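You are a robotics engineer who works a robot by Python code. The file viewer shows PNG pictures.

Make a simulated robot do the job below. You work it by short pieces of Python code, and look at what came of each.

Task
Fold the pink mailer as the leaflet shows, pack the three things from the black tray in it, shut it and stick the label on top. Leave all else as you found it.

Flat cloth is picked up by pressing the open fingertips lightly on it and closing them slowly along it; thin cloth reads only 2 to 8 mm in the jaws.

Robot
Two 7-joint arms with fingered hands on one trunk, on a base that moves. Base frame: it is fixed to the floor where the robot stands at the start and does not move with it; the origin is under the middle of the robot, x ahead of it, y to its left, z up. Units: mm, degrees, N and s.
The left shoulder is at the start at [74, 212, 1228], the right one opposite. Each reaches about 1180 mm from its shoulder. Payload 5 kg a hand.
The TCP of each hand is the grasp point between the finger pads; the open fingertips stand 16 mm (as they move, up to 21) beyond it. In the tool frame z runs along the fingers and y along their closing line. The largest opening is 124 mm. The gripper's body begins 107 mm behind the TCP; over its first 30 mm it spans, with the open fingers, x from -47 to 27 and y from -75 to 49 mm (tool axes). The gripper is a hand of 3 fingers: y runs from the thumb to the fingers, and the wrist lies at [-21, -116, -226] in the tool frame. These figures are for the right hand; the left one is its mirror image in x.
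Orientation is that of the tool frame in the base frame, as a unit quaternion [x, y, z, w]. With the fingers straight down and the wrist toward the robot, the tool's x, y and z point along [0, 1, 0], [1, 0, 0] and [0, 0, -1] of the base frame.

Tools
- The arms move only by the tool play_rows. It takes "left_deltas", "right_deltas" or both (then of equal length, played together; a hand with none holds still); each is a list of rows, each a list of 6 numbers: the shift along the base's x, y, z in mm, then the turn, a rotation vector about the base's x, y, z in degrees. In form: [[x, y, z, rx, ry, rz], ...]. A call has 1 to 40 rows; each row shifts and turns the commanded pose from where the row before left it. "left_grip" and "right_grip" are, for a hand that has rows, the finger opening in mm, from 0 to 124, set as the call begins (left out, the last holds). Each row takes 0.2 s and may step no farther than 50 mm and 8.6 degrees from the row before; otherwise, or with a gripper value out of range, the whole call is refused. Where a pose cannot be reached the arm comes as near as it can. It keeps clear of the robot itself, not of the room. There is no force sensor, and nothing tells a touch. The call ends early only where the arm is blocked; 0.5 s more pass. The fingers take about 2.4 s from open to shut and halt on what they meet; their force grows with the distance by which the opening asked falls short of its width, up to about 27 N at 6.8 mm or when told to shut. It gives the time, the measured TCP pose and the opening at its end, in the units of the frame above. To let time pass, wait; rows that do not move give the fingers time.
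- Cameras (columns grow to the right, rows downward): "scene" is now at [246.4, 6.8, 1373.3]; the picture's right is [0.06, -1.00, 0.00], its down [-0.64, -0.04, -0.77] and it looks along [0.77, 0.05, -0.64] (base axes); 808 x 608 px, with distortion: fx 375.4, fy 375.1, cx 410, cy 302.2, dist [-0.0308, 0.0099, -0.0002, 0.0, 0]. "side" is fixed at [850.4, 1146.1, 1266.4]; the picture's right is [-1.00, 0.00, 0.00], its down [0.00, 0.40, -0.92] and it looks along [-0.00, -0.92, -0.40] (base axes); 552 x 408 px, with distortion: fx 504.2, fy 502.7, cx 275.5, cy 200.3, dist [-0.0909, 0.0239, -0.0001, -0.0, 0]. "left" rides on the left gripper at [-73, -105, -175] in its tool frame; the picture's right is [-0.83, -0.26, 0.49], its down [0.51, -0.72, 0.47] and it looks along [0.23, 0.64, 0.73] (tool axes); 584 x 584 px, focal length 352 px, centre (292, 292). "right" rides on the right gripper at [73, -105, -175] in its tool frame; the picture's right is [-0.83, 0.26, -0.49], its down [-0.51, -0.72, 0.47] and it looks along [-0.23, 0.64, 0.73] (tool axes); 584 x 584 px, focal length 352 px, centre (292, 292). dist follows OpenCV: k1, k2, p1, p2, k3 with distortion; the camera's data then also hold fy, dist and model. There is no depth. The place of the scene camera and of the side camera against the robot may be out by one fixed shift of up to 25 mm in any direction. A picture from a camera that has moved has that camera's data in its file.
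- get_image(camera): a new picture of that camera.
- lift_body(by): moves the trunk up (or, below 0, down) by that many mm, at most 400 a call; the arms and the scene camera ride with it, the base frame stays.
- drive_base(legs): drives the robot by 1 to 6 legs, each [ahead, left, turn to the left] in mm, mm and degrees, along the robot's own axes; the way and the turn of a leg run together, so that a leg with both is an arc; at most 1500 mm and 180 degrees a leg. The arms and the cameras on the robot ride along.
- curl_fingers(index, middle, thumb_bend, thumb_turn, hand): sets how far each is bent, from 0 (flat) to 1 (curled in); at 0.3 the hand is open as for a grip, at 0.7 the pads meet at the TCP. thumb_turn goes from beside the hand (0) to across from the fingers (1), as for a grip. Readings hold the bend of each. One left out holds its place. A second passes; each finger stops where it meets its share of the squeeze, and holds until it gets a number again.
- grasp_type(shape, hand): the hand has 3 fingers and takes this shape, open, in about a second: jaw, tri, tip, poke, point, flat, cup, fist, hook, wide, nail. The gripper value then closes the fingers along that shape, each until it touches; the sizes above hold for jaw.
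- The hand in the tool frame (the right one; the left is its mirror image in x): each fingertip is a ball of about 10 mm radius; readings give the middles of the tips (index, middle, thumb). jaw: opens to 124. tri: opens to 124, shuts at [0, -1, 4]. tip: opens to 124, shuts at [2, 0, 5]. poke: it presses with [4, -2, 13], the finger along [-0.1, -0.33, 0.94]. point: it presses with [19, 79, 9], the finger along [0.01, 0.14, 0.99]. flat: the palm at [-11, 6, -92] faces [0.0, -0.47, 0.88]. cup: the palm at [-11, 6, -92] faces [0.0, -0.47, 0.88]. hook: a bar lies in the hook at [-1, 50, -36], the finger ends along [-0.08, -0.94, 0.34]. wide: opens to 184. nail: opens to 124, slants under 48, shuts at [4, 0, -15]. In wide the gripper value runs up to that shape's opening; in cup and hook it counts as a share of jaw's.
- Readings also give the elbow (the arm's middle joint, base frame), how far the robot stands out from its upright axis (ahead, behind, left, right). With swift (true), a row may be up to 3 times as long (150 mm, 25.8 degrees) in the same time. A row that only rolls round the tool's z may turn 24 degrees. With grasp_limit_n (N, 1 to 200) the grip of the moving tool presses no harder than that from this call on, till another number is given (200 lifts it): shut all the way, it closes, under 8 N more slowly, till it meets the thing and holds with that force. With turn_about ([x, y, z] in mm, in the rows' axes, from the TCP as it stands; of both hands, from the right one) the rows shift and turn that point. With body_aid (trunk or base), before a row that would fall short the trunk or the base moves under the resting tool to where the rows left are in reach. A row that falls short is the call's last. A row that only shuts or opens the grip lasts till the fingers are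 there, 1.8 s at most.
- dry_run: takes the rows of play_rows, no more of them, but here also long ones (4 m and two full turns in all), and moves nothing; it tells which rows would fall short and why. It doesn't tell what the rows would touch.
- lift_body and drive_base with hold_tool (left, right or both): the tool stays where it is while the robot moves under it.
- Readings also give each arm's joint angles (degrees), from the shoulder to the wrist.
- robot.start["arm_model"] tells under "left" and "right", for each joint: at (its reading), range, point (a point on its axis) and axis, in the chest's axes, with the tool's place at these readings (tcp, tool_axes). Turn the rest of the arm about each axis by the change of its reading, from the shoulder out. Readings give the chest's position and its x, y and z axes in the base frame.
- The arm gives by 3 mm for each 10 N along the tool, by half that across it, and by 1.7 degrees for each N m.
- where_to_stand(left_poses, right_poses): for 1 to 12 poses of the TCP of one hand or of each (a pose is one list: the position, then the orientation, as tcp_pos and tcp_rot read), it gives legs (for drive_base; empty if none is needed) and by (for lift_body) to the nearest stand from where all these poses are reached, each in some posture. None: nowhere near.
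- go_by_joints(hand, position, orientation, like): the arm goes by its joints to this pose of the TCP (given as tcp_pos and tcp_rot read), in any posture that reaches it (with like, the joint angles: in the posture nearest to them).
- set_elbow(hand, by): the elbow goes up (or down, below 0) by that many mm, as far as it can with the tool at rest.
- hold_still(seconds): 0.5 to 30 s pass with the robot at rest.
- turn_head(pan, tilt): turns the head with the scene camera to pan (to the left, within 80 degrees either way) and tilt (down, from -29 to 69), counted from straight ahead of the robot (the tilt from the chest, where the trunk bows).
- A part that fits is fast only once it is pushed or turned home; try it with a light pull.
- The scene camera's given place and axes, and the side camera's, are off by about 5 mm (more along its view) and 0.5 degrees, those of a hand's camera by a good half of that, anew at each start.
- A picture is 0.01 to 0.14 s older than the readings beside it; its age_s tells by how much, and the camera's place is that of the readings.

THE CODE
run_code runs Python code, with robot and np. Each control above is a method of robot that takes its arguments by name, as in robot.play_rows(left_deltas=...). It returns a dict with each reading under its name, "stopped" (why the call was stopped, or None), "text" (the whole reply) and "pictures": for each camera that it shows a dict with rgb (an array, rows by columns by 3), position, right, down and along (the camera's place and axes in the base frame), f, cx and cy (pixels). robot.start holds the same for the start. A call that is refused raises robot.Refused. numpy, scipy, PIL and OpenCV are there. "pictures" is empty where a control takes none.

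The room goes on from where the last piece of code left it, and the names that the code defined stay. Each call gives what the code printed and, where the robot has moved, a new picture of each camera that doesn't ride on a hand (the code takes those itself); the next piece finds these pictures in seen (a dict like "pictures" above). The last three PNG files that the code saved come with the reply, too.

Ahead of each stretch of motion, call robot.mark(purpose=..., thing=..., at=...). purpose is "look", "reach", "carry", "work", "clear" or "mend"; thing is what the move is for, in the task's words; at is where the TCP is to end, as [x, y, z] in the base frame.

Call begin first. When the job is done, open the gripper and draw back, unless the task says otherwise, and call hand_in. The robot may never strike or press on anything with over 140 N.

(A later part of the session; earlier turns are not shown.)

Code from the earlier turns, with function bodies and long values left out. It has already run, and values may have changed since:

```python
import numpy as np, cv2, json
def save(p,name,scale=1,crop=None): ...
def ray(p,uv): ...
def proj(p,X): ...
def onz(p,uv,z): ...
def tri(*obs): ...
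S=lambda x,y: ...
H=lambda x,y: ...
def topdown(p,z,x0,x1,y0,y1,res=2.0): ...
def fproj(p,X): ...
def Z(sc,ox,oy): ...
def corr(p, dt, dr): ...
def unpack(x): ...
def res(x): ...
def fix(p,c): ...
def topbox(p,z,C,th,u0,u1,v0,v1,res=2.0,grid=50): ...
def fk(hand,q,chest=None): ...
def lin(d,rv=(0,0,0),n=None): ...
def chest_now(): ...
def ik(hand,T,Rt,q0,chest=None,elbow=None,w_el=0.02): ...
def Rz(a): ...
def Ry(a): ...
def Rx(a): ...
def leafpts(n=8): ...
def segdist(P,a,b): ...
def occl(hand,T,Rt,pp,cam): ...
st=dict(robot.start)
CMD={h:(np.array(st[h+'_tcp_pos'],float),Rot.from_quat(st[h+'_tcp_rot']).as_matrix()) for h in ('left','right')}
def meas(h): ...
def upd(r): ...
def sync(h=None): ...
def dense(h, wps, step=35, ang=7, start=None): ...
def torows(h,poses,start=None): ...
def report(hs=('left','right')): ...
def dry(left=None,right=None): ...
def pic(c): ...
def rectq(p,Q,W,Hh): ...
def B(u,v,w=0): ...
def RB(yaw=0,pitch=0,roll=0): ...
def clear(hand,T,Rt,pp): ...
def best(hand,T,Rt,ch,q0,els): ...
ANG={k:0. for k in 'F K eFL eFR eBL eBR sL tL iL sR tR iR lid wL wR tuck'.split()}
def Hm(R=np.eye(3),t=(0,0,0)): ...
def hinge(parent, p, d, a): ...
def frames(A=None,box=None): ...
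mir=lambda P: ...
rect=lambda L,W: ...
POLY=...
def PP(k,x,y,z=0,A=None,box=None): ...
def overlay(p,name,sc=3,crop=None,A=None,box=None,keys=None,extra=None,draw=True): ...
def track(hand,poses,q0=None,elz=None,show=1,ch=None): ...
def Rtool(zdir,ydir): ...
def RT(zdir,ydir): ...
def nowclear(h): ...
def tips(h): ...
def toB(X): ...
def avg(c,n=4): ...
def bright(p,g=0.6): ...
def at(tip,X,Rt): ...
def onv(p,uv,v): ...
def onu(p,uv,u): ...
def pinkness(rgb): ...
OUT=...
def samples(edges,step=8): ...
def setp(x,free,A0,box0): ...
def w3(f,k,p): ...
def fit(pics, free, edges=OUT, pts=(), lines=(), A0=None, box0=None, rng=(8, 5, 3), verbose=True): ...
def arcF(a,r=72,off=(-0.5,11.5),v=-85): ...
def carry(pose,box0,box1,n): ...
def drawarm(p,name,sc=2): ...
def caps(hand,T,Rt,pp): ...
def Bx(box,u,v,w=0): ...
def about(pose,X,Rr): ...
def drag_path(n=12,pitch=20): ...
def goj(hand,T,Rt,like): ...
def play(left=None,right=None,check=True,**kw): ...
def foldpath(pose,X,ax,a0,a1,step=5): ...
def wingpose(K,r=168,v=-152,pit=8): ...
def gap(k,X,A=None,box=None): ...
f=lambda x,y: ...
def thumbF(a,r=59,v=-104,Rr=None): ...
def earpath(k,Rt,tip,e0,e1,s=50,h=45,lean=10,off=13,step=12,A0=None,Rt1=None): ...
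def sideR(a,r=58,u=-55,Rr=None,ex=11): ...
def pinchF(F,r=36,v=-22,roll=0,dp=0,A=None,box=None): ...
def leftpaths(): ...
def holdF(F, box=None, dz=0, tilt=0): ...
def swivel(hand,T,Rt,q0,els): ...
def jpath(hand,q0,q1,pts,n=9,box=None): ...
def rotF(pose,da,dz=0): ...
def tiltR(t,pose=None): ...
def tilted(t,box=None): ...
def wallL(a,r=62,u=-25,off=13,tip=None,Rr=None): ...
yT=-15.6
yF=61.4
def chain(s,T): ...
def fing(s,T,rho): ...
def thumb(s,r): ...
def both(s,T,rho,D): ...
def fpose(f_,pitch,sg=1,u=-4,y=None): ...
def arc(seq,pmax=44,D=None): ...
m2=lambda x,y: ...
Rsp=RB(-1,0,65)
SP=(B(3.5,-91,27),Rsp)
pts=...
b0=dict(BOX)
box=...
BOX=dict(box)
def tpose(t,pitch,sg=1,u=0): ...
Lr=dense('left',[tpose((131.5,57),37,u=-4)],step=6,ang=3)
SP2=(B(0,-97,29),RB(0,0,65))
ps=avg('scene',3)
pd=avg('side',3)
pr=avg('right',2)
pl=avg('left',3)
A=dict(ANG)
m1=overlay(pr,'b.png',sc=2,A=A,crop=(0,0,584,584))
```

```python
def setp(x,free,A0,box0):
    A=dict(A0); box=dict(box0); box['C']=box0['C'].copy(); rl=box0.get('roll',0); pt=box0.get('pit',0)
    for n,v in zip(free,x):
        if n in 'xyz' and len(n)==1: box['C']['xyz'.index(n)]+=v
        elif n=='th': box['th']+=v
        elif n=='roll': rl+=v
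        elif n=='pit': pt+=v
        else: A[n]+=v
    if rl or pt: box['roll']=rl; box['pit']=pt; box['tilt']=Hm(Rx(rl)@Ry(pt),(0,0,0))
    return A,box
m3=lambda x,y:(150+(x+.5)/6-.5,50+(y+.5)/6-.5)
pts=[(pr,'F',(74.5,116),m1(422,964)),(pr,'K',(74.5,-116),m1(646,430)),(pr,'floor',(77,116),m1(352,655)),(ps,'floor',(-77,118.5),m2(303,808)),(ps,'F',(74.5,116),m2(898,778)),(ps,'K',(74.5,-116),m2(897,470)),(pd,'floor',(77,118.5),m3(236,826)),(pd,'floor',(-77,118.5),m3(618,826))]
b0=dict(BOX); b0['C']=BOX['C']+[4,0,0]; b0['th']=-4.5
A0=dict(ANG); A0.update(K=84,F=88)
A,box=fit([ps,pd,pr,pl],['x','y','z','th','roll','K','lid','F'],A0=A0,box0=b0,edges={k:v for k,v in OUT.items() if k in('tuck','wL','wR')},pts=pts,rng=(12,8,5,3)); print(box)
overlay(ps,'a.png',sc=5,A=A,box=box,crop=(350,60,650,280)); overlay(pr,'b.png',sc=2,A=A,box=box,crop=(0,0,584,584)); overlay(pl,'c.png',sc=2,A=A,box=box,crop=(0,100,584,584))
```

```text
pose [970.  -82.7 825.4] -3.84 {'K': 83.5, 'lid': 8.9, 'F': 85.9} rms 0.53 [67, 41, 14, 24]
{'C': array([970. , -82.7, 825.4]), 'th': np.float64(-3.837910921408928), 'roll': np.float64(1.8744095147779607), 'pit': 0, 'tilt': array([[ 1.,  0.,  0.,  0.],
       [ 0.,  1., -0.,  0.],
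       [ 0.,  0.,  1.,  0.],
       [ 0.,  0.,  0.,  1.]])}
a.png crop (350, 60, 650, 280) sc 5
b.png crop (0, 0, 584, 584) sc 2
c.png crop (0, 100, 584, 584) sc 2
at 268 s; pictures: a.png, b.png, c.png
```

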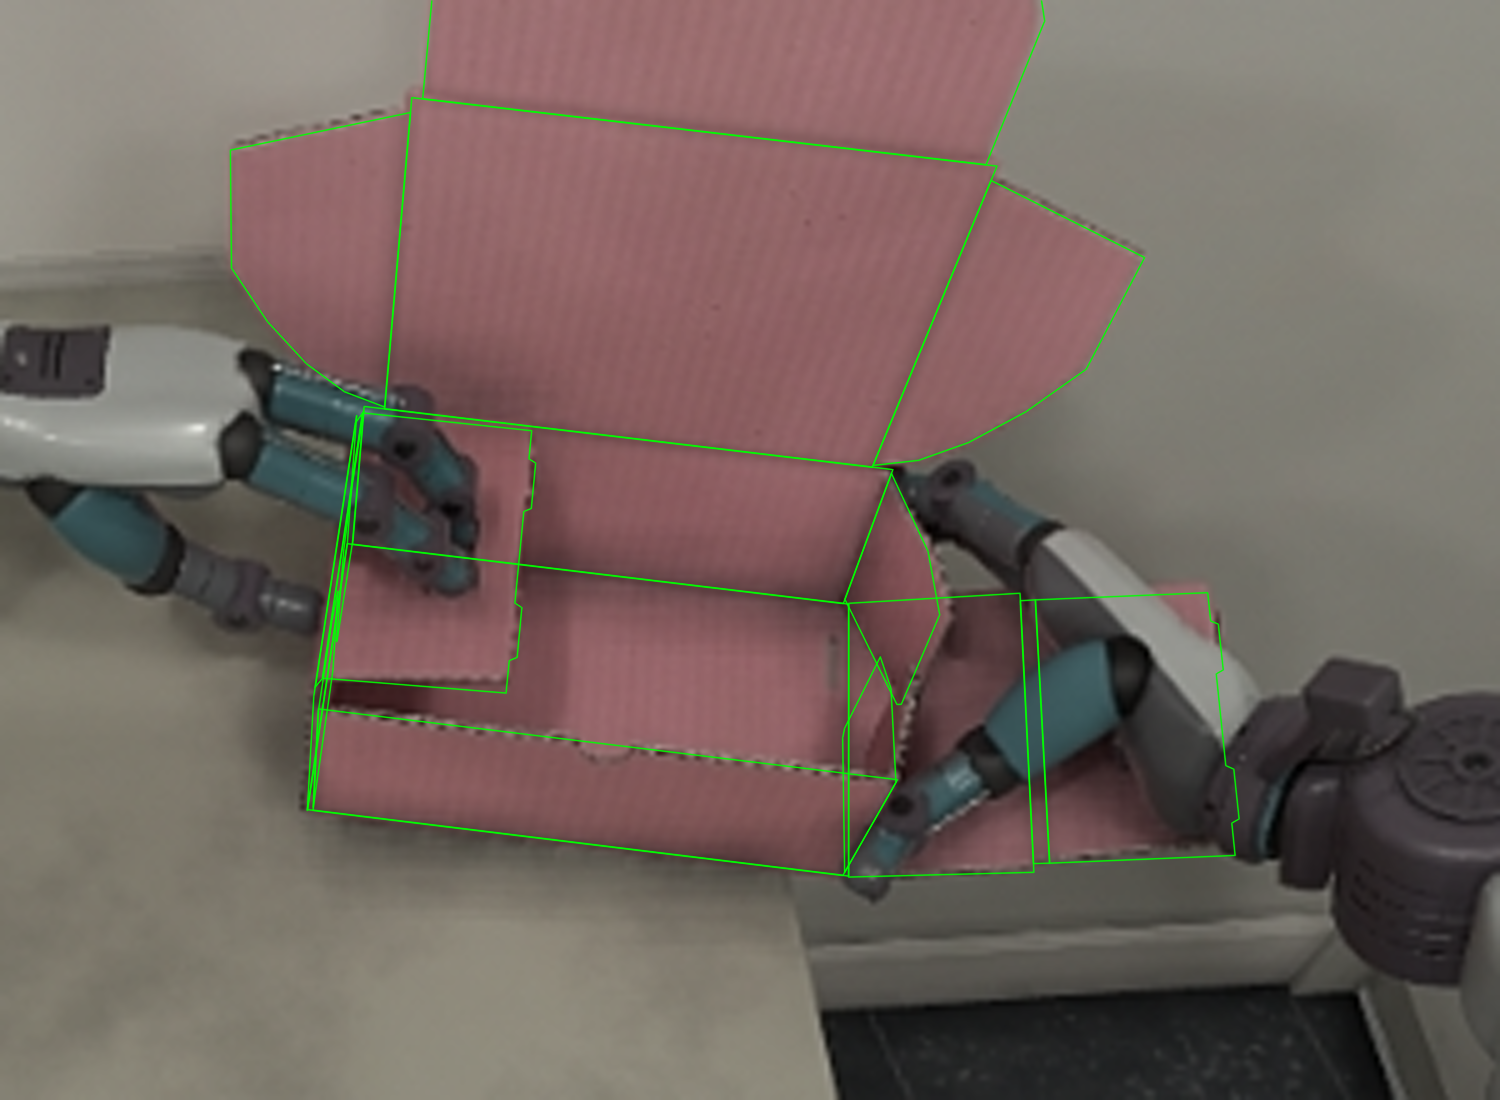

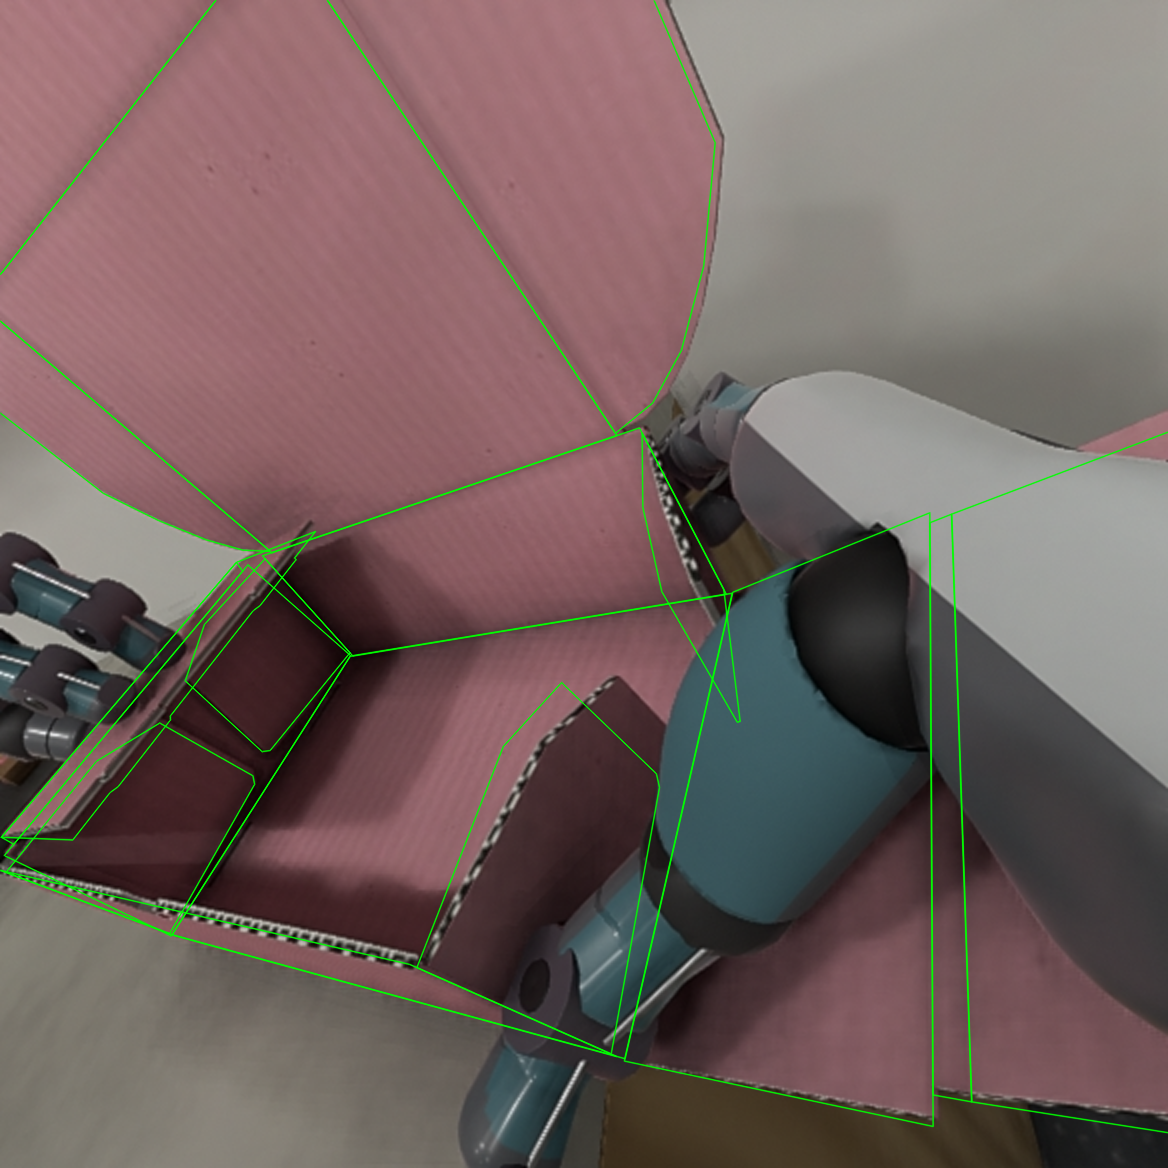

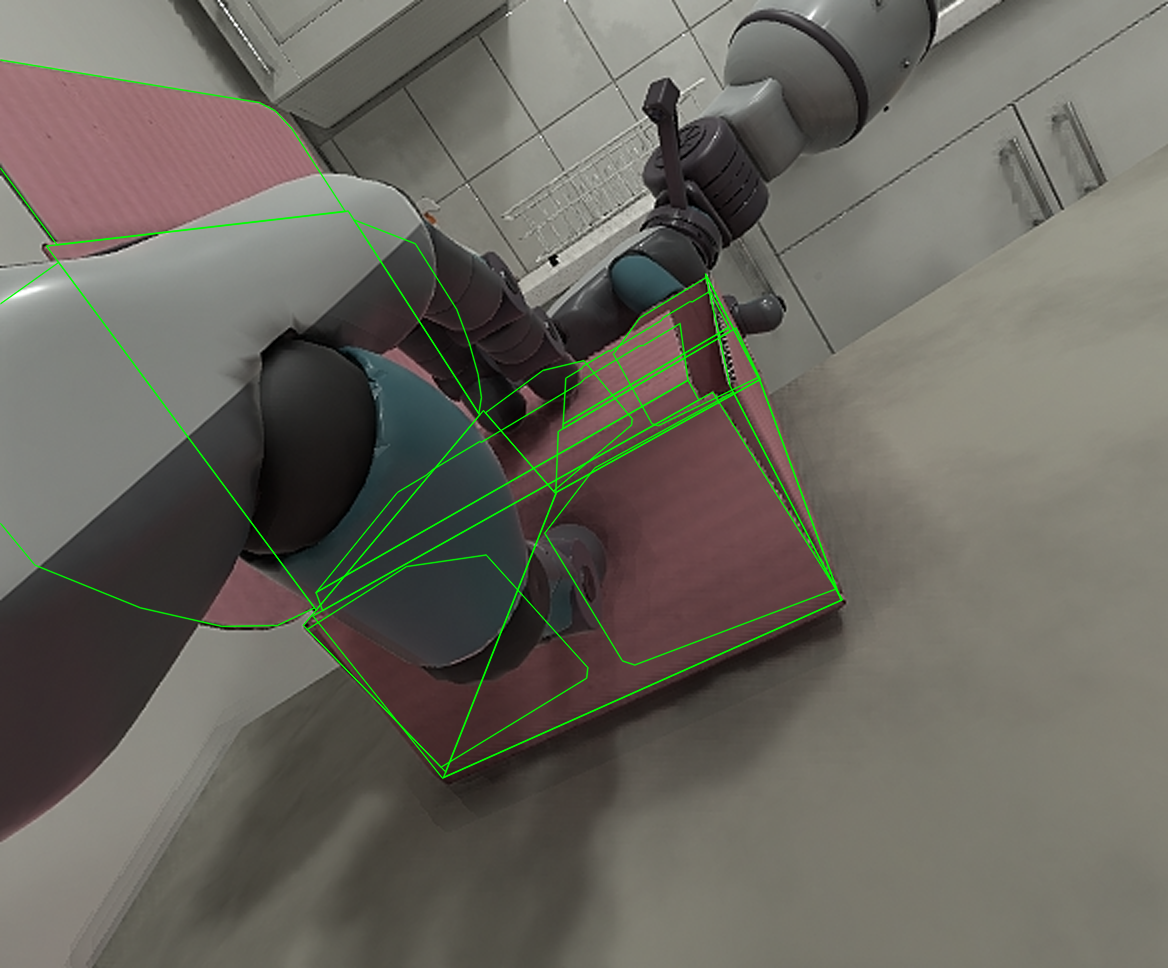

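```python
BOXt=dict(box); BOX={'C':np.array([box['C'][0],box['C'][1]+0.3,823.]),'th':float(box['th'])}; ANG.update(A)
report(); print(st['left_fingertips'],st['left_bend'])
print([toB(t).round(1) for t in tips('right')],[toB(t).round(1) for t in tips('left')])
print('cmd',toB(CMD['left'][0]+CMD['left'][1]@[0,yF,4.5]).round(1),toB(CMD['left'][0]+CMD['left'][1]@[0,yT,4]).round(1))
print(gap('sL',tips('left'),A,BOXt).round(1))
```

```text
left tcp [959.2  35.6 890.2] err [-2.  -0.1 -2.4] [0.2 0.1 0. ] grip 58.1 elbow [707.4, 473.0, 1275.4] q [86.6, 33.6, -121.2, 73.9, 14.2, 48.4, 52.5]
right tcp [ 960.4 -182.9  851.7] err [ 0.9 -0.1 -0.3] [-0.1 -0.2  0.1] grip 174.8 elbow [432.8, -522.3, 1049.9] q [24.5, 46.2, -36.2, 85.5, 121.0, -27.1, -6.4]
[[-9.0, 62.8, 4.3], [15.9, 62.5, 5.2], [2.2, -8.6, -1.3]] [0.36, 0.36, 0.65, 1.0]
[array([  94.5, -107.8,   42.4]), array([  93.8, -115.8,   19.9]), array([ -98.2, -118. ,   34.8])] [array([-25.4,  63.9, 101.4]), array([ -0.5,  64.6, 100.5]), array([-16.8, 124.8,  63.1])]
cmd [-14.6  65.5 102.9] [-17.1 127.3  57. ]
[[96.9 25.5 51.1]
 [95.9  0.6 50.4]
 [56.6 16.8 -8.5]]
at 268 s; pictures: none, as the robot has not moved
```

```python
OFF=9.3
thL=np.array([2.,-10.,0.]); fL=np.array([3.5,62.5,4.7])
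def pose2(f_,vT,sg=1,u=-6,fT=None,tT=None,pmin=0,pmax=44):
    # hand pose with the fingertips at f_ (v,w) and the thumb tip at v=vT
    fT=fL if fT is None else fT; tT=thL if tT is None else tT
    ps_=np.arange(pmin,pmax+.01,.1); d=tT-fT
    vv=f_[0]-d[1]*np.cos(np.radians(ps_))-d[2]*np.sin(np.radians(ps_))
    p=ps_[np.argmin(abs(vv-vT))]
    return at(fT*[1,1,1],B(u,sg*f_[0],f_[1]),RB(-90*sg,p)),p
Pb=[]
for T,rho in ((80,50),(89,51),(98,52),(106,53),(113,53)):
    ps_,p=pose2(fing(90,T,rho)+[0,-1],127.5,u=-9); Pb.append(ps_); print(T,fing(90,T,rho).round(0),round(p,1),toB(ps_[0]+ps_[1]@thL).round(0))
robot.mark(purpose='work',thing="mailer's left inner wall",at=[float(x) for x in B(-4,115.3,26)])
r=play(left=Pb[:4]); print([toB(t).round(1) for t in tips('left')],st['left_fingertips']); report(['right'])
ps=avg('scene',3); pd=avg('side',3); pr=avg('right',2); pl=avg('left',2)
A=dict(ANG); A.update(sL=90,tL=48,iL=56)
overlay(ps,'a.png',sc=5,A=A,crop=(350,60,650,280)); m1=overlay(pr,'b.png',sc=2,A=A,crop=(0,0,584,584)); overlay(pl,'c.png',sc=2,A=A,crop=(0,100,584,584))
```

```text
80 [67. 98.] 36.9 [-10. 127.  57.]
89 [63. 90.] 31.3 [-10. 128.  55.]
98 [61. 81.] 27.1 [-10. 127.  51.]
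106 [60. 73.] 25.0 [-11. 127.  46.]
113 [61. 66.] 26.8 [-10. 127.  37.]
left tcp [964.3  38.6 871.9] err [-1.2  2.  -1.2] [-0.4  0.1  0.2] grip 56.1 elbow [730.2, 442.3, 1308.9] q [92.0, 29.6, -128.0, 74.1, 8.6, 43.0, 58.9]
[array([-21.2,  61.2,  71.5]), array([ 2.4, 63.2, 70.2]), array([-10.2, 127. ,  46.7])] [[-7.6, 63.1, 5.0], [16.0, 60.8, 5.3], [3.6, -6.9, -0.8]]
right tcp [ 960.6 -182.4  850.9] err [ 1.1  0.4 -1.1] [-0. -0.  0.] grip 173.1 elbow [436.0, -522.7, 1053.4] q [24.5, 46.3, -36.2, 85.5, 121.0, -26.9, -6.3]
a.png crop (350, 60, 650, 280) sc 5
b.png crop (0, 0, 584, 584) sc 2
c.png crop (0, 100, 584, 584) sc 2
at 269 s; pictures: scene, side, a.png, b.png, c.png
```

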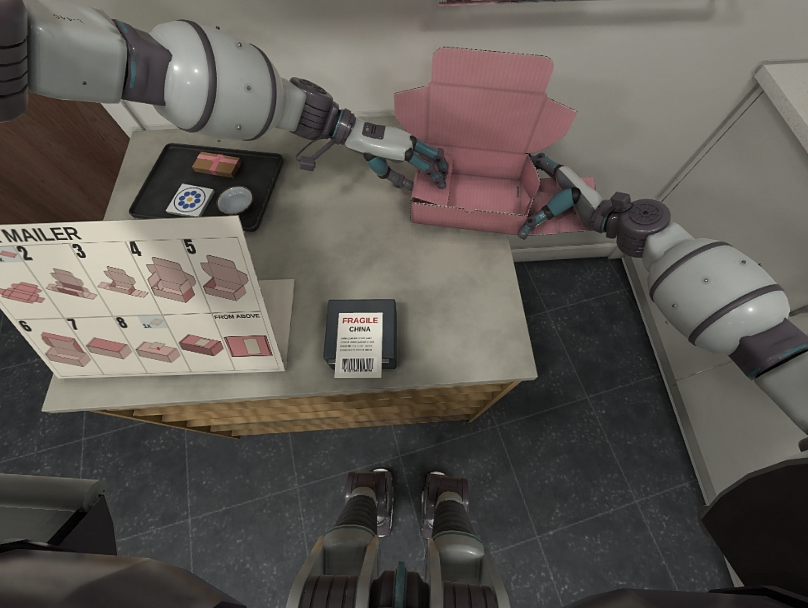

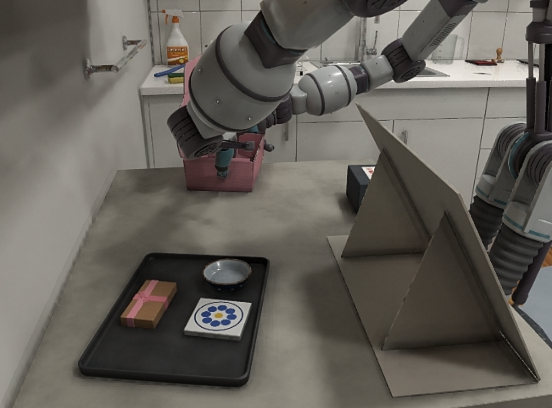

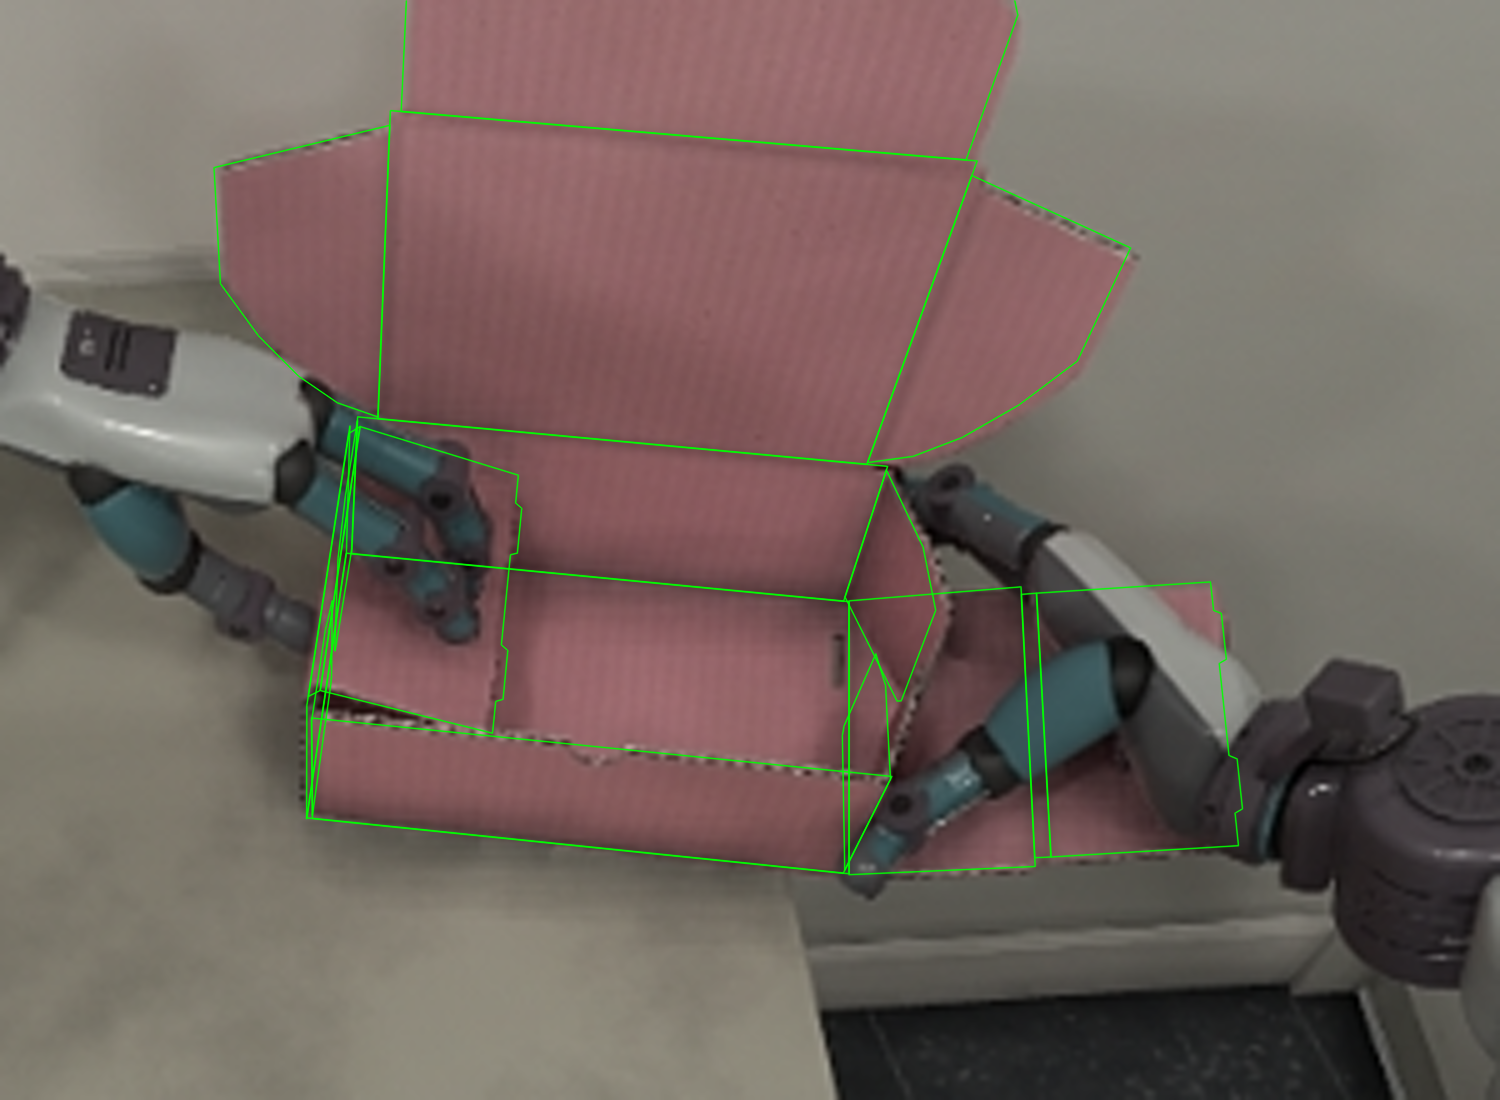

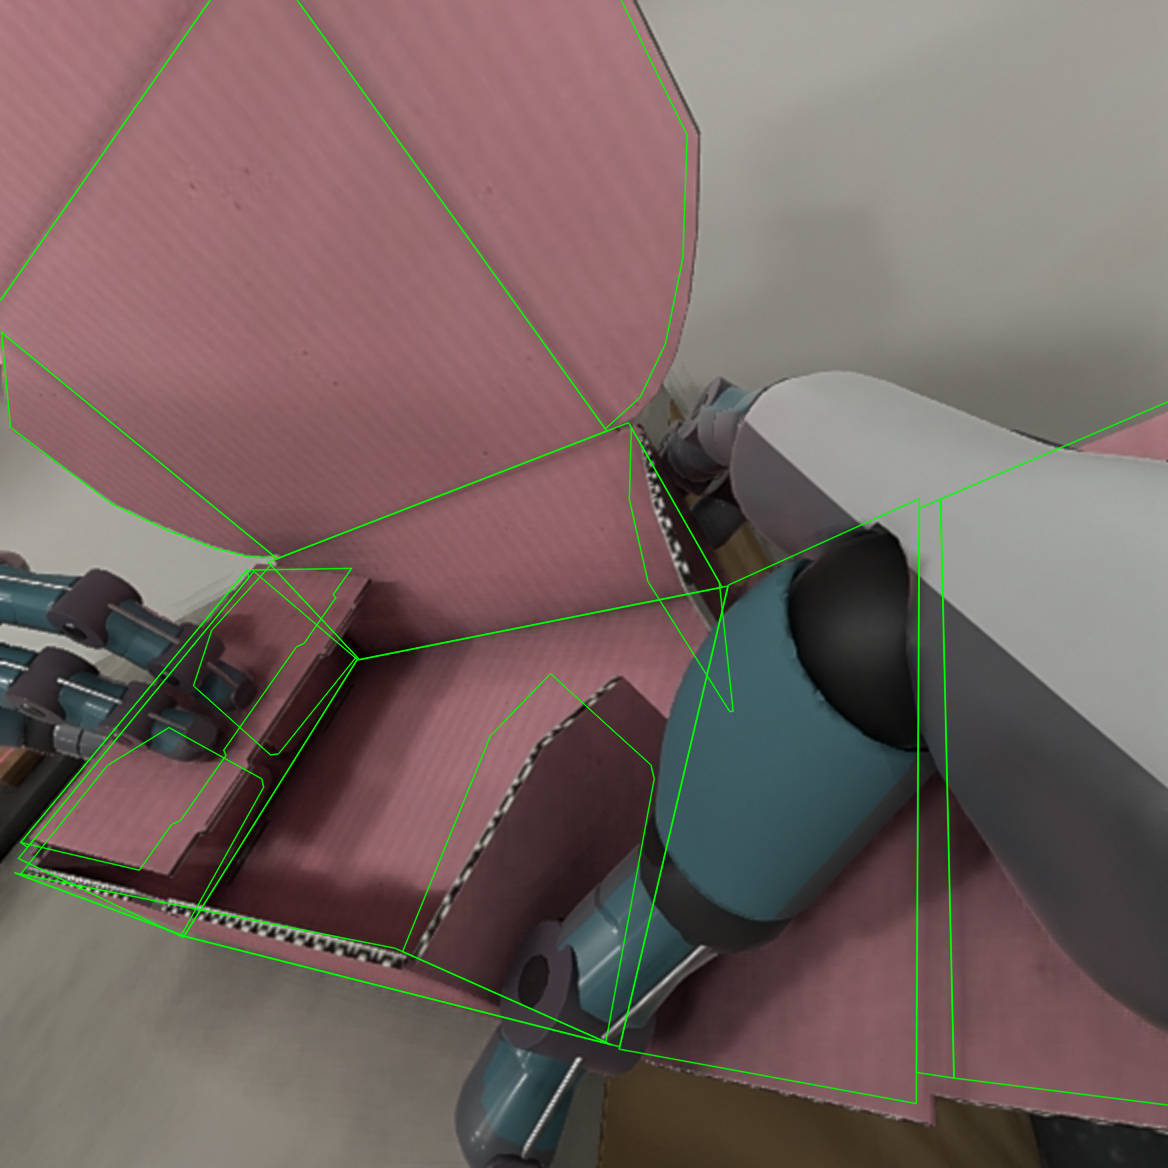

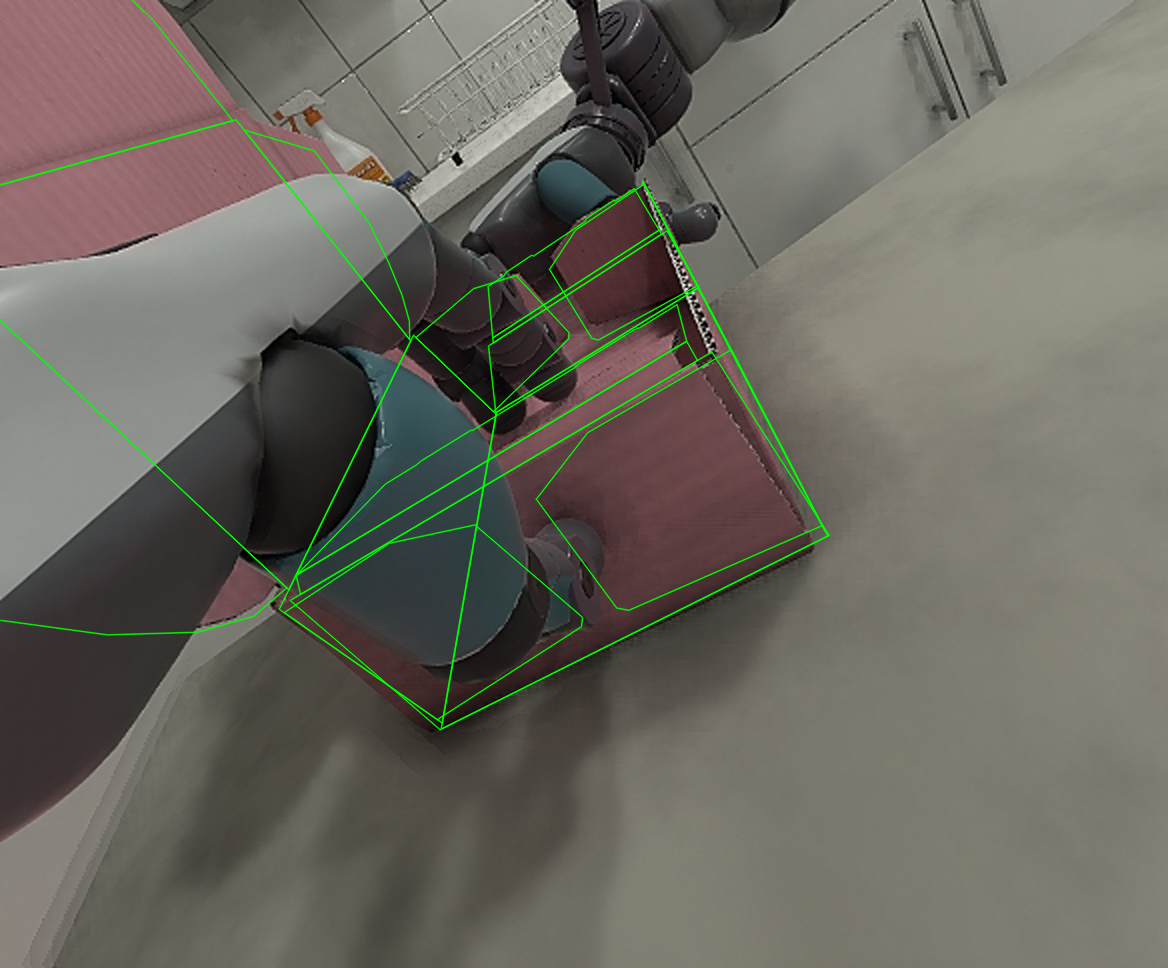

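```python
BOX['th']=-4.4; BOX['C']=BOX['C']+[1.5,-0.3,0]
thL=np.array([3.,-8.,-0.5])
def tp(t,pitch,sg=1,u=-9,tT=None): return at(thL if tT is None else tT,B(u,sg*t[0],t[1]),RB(-90*sg,pitch))
print(toB(CMD['left'][0]+CMD['left'][1]@thL))
Pc=[tp((127,w_),p) for w_,p in ((45,20),(44,15),(44,10))]
print([toB(p+Rr@fL).round(0).tolist() for p,Rr in Pc])
r=play(left=Pc); print([toB(t).round(1) for t in tips('left')],st['left_fingertips'])
r=upd(robot.curl_fingers(hand='left',index=.50,middle=.50)); print([toB(t).round(1) for t in tips('left')],st['left_fingertips'],st['left_bend']); report()
ps=avg('scene',3); pd=avg('side',3); pr=avg('right',2); pl=avg('left',2)
A=dict(ANG); A.update(sL=90,tL=65,iL=73)
overlay(ps,'a.png',sc=5,A=A,crop=(350,60,650,280)); m1=overlay(pr,'b.png',sc=3.5,A=A,crop=(0,220,330,550)); overlay(pl,'c.png',sc=2,A=A,crop=(0,100,584,584))
```

```text
[-12.3 126.   47.2]
[[-9.0, 59.0, 64.0], [-9.0, 58.0, 57.0], [-9.0, 57.0, 51.0]]
left tcp [965.9  37.  864.4] err [-2.8  0.1 -3.5] [-0.1  0.1  0. ] grip 56.0 elbow [748.3, 416.2, 1350.7] q [98.1, 25.7, -132.2, 77.9, -7.8, 34.2, 76.5]
[array([-23.2,  56.9,  47.2]), array([ 1.6, 57.9, 48.8]), array([-12. , 126.7,  40.9])] [[-8.5, 62.1, 5.2], [16.3, 61.4, 3.4], [2.8, -7.7, -0.9]]
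[array([-24.1,  86.8,  42.4]), array([ 0.1, 76.4, 46.1]), array([-11.8, 129.7,  41.6])] [[-8.8, 32.7, 5.8], [15.4, 43.6, 4.0], [3.4, -9.7, -0.9]] [0.54, 0.48, 0.65, 1.0]
left tcp [965.5  38.1 865.4] err [-3.2  1.2 -2.5] [-0.1  0.1 -0.1] grip 28.9 elbow [743.6, 417.6, 1349.4] q [98.2, 25.7, -132.4, 78.0, -7.9, 34.1, 76.6]
right tcp [ 960.7 -182.4  852.1] err [1.2 0.4 0.1] [-0. -0.  0.] grip 173.1 elbow [434.6, -522.6, 1052.5] q [24.6, 46.3, -36.2, 85.7, 120.9, -26.8, -6.2]
a.png crop (350, 60, 650, 280) sc 5
b.png crop (0, 220, 330, 550) sc 3.5
c.png crop (0, 100, 584, 584) sc 2
at 271 s; pictures: scene, side, a.png, b.png, c.png
```

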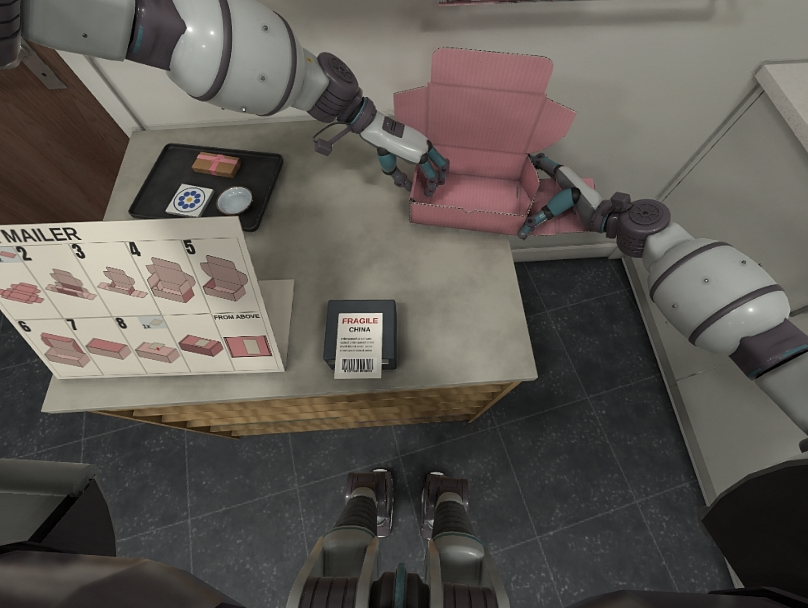

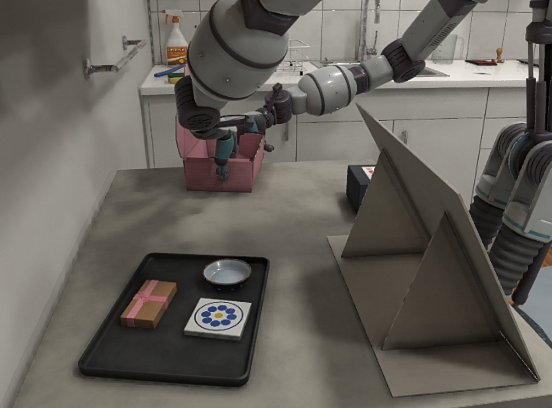

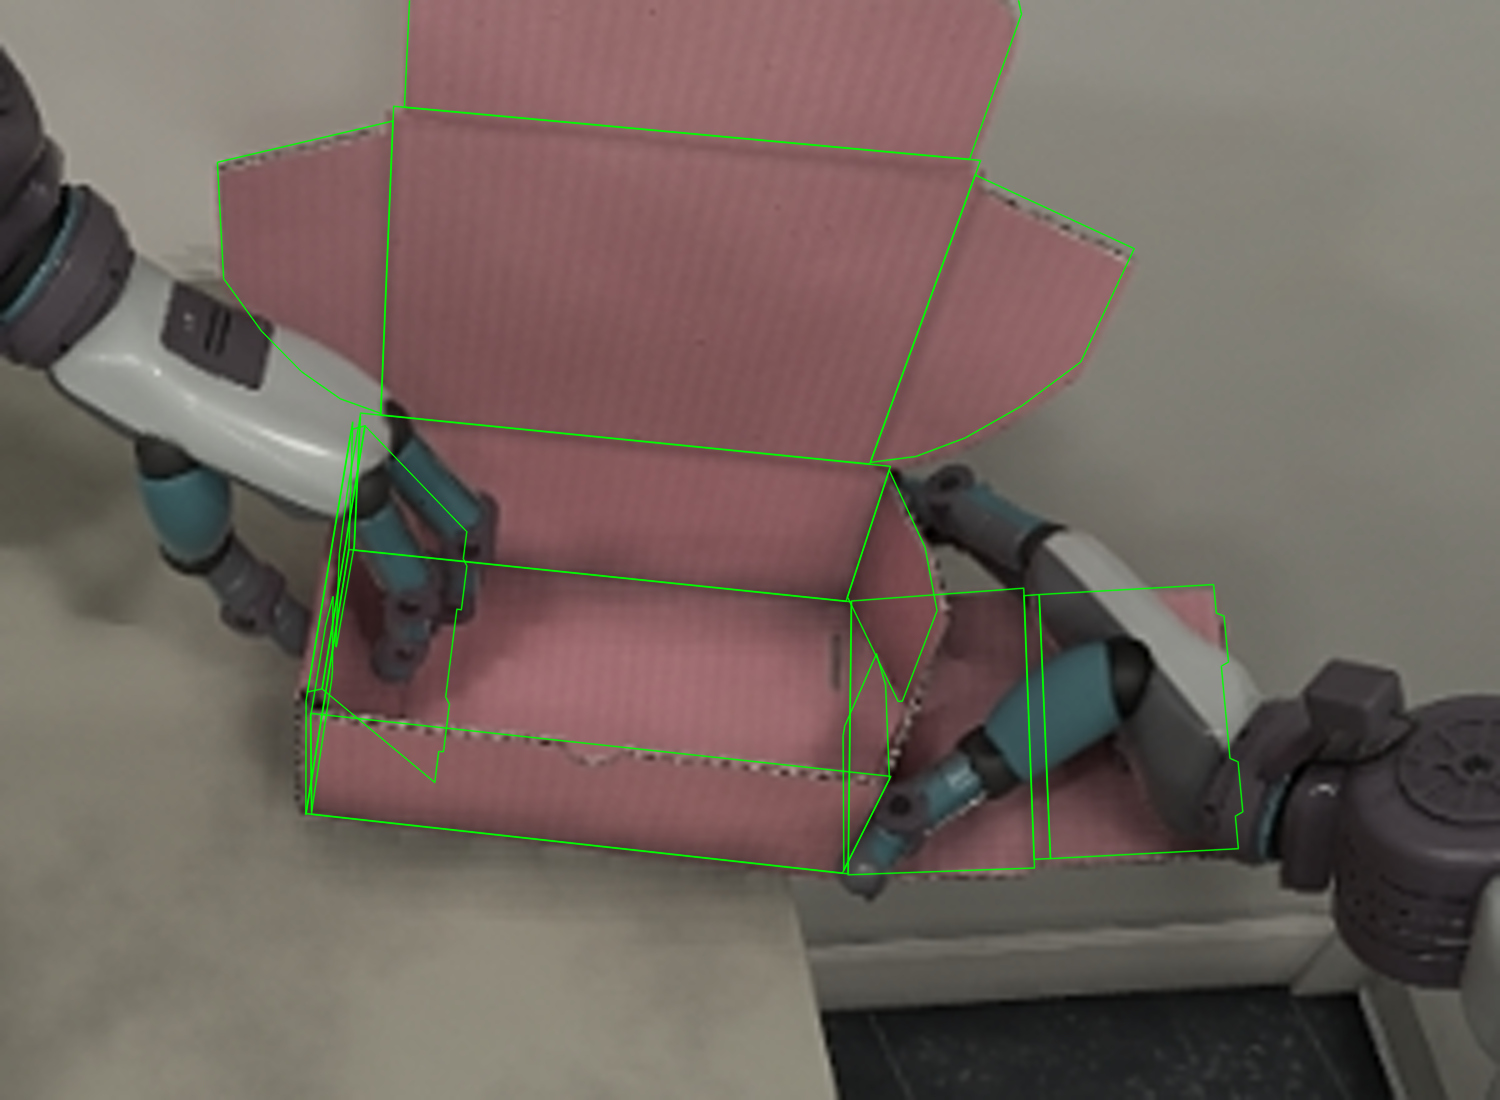

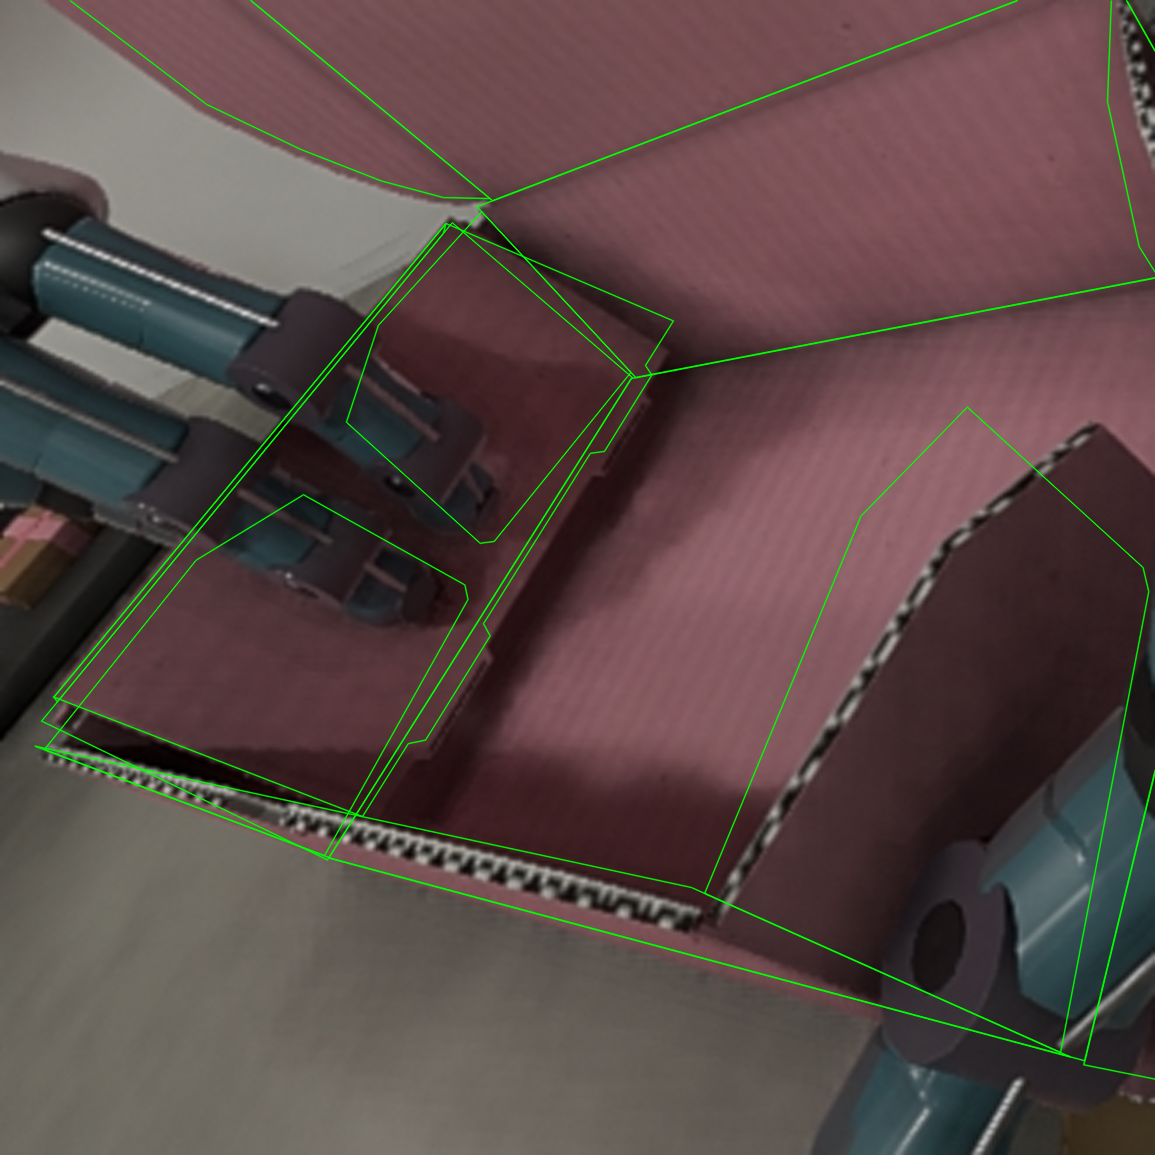

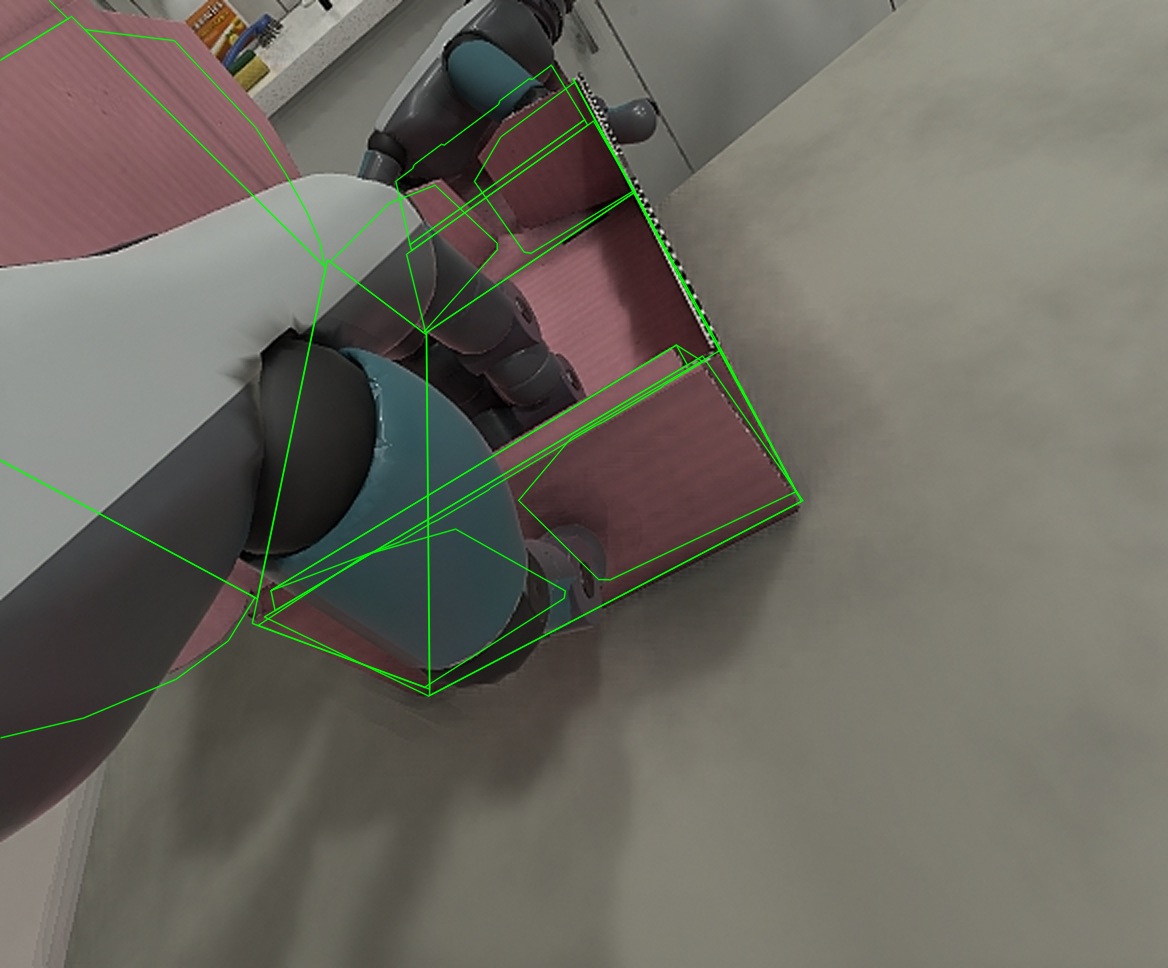

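```python
print(POLY)
pL=avg('left',3); pR=avg('right',3); pS=avg('scene',3); pD=avg('side',3)
from PIL import Image
Image.fromarray(np.hstack([pL['rgb'],pR['rgb']]).astype(np.uint8)).resize((1752,876)).save('hands.png')
Image.fromarray(pS['rgb'].astype(np.uint8)).resize((1616,1216)).save('scene.png')
Image.fromarray(pD['rgb'].astype(np.uint8)).resize((1104,816)).save('side.png')
```

```text
{'floor': [(-77, -118.5), (77, -118.5), (77, 118.5), (-77, 118.5)], 'F': [(0, -116), (74.5, -116), (74.5, 116), (0, 116)], 'K': [(0, -116), (74.5, -116), (74.5, 116), (0, 116)], 'eFL': [(0, 2.5), (69, 2.5), (72, 5.5), (72, 57), (47, 69.5), (0, 72.5)], 'eFR': [(0, -2.5), (69, -2.5), (72, -5.5), (72, -57), (47, -69.5), (0, -72.5)], 'eBL': [(0, -2.5), (69, -2.5), (72, -5.5), (72, -57), (47, -69.5), (0, -72.5)], 'eBR': [(0, 2.5), (69, 2.5), (72, 5.5), (72, 57), (47, 69.5), (0, 72.5)], 'sL': [(0, -77.5), (76, -77.5), (76, 77.5), (0, 77.5)], 'sR': [(0, -77.5), (76, -77.5), (76, 77.5), (0, 77.5)], 'tL': [(0, -73), (6.5, -73), (6.5, 73), (0, 73)], 'tR': [(0, -73), (6.5, -73), (6.5, 73), (0, 73)], 'iL': [(0, -73), (73, -71.5), (73, -55), (76, -53), (76, -27), (73, -25), (73, 25), (76, 27), (76, 53), (73, 55), (73, 71.5), (0, 73)], 'iR': [(0, -73), (73, -71.5), (73, -55), (76, -53), (76, -27), (73, -25), (73, 25), (76, 27), (76, 53), (73, 55), (73, 71.5), (0, 73)], 'lid': [(0, -107), (149, -107), (149, 107), (0, 107)], 'tuck': [(0, -103), (55, -103), (66, -97), (70, -85), (70, 85), (66, 97), (55, 103), (0, 103)], 'wL': [(0, -1), (18, -7), (35, -20), (52, -40), (67, -65), (67, -119), (0, -143)], 'wR': [(0, 1), (18, 7), (35, 20), (52, 40), (67, 65), (67, 119), (0, 143)]}
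(pics, free, edges={'F': [(1, 2)], 'eFL': [(2, 3), (3, 4), (4, 5)], 'eFR': [(2, 3), (3, 4), (4, 5)], 'eBL': [(2, 3), (3, 4), (4, 5)], 'eBR': [(2, 3), (3, 4), (4, 5)], 'iL': [(0, 1), (5, 6), (10, 11)], 'iR': [(0, 1), (5, 6), (10, 11)], 'tuck': [(0, 1), (3, 4), (6, 7)], 'wL': [(3, 4), (4, 5), (5, 6)], 'wR': [(3, 4), (4, 5), (5, 6)]}, pts=(), lines=(), A0=None, box0=None, rng=(8, 5, 3), verbose=True)
at 271 s; pictures: hands.png, scene.png, side.png
```

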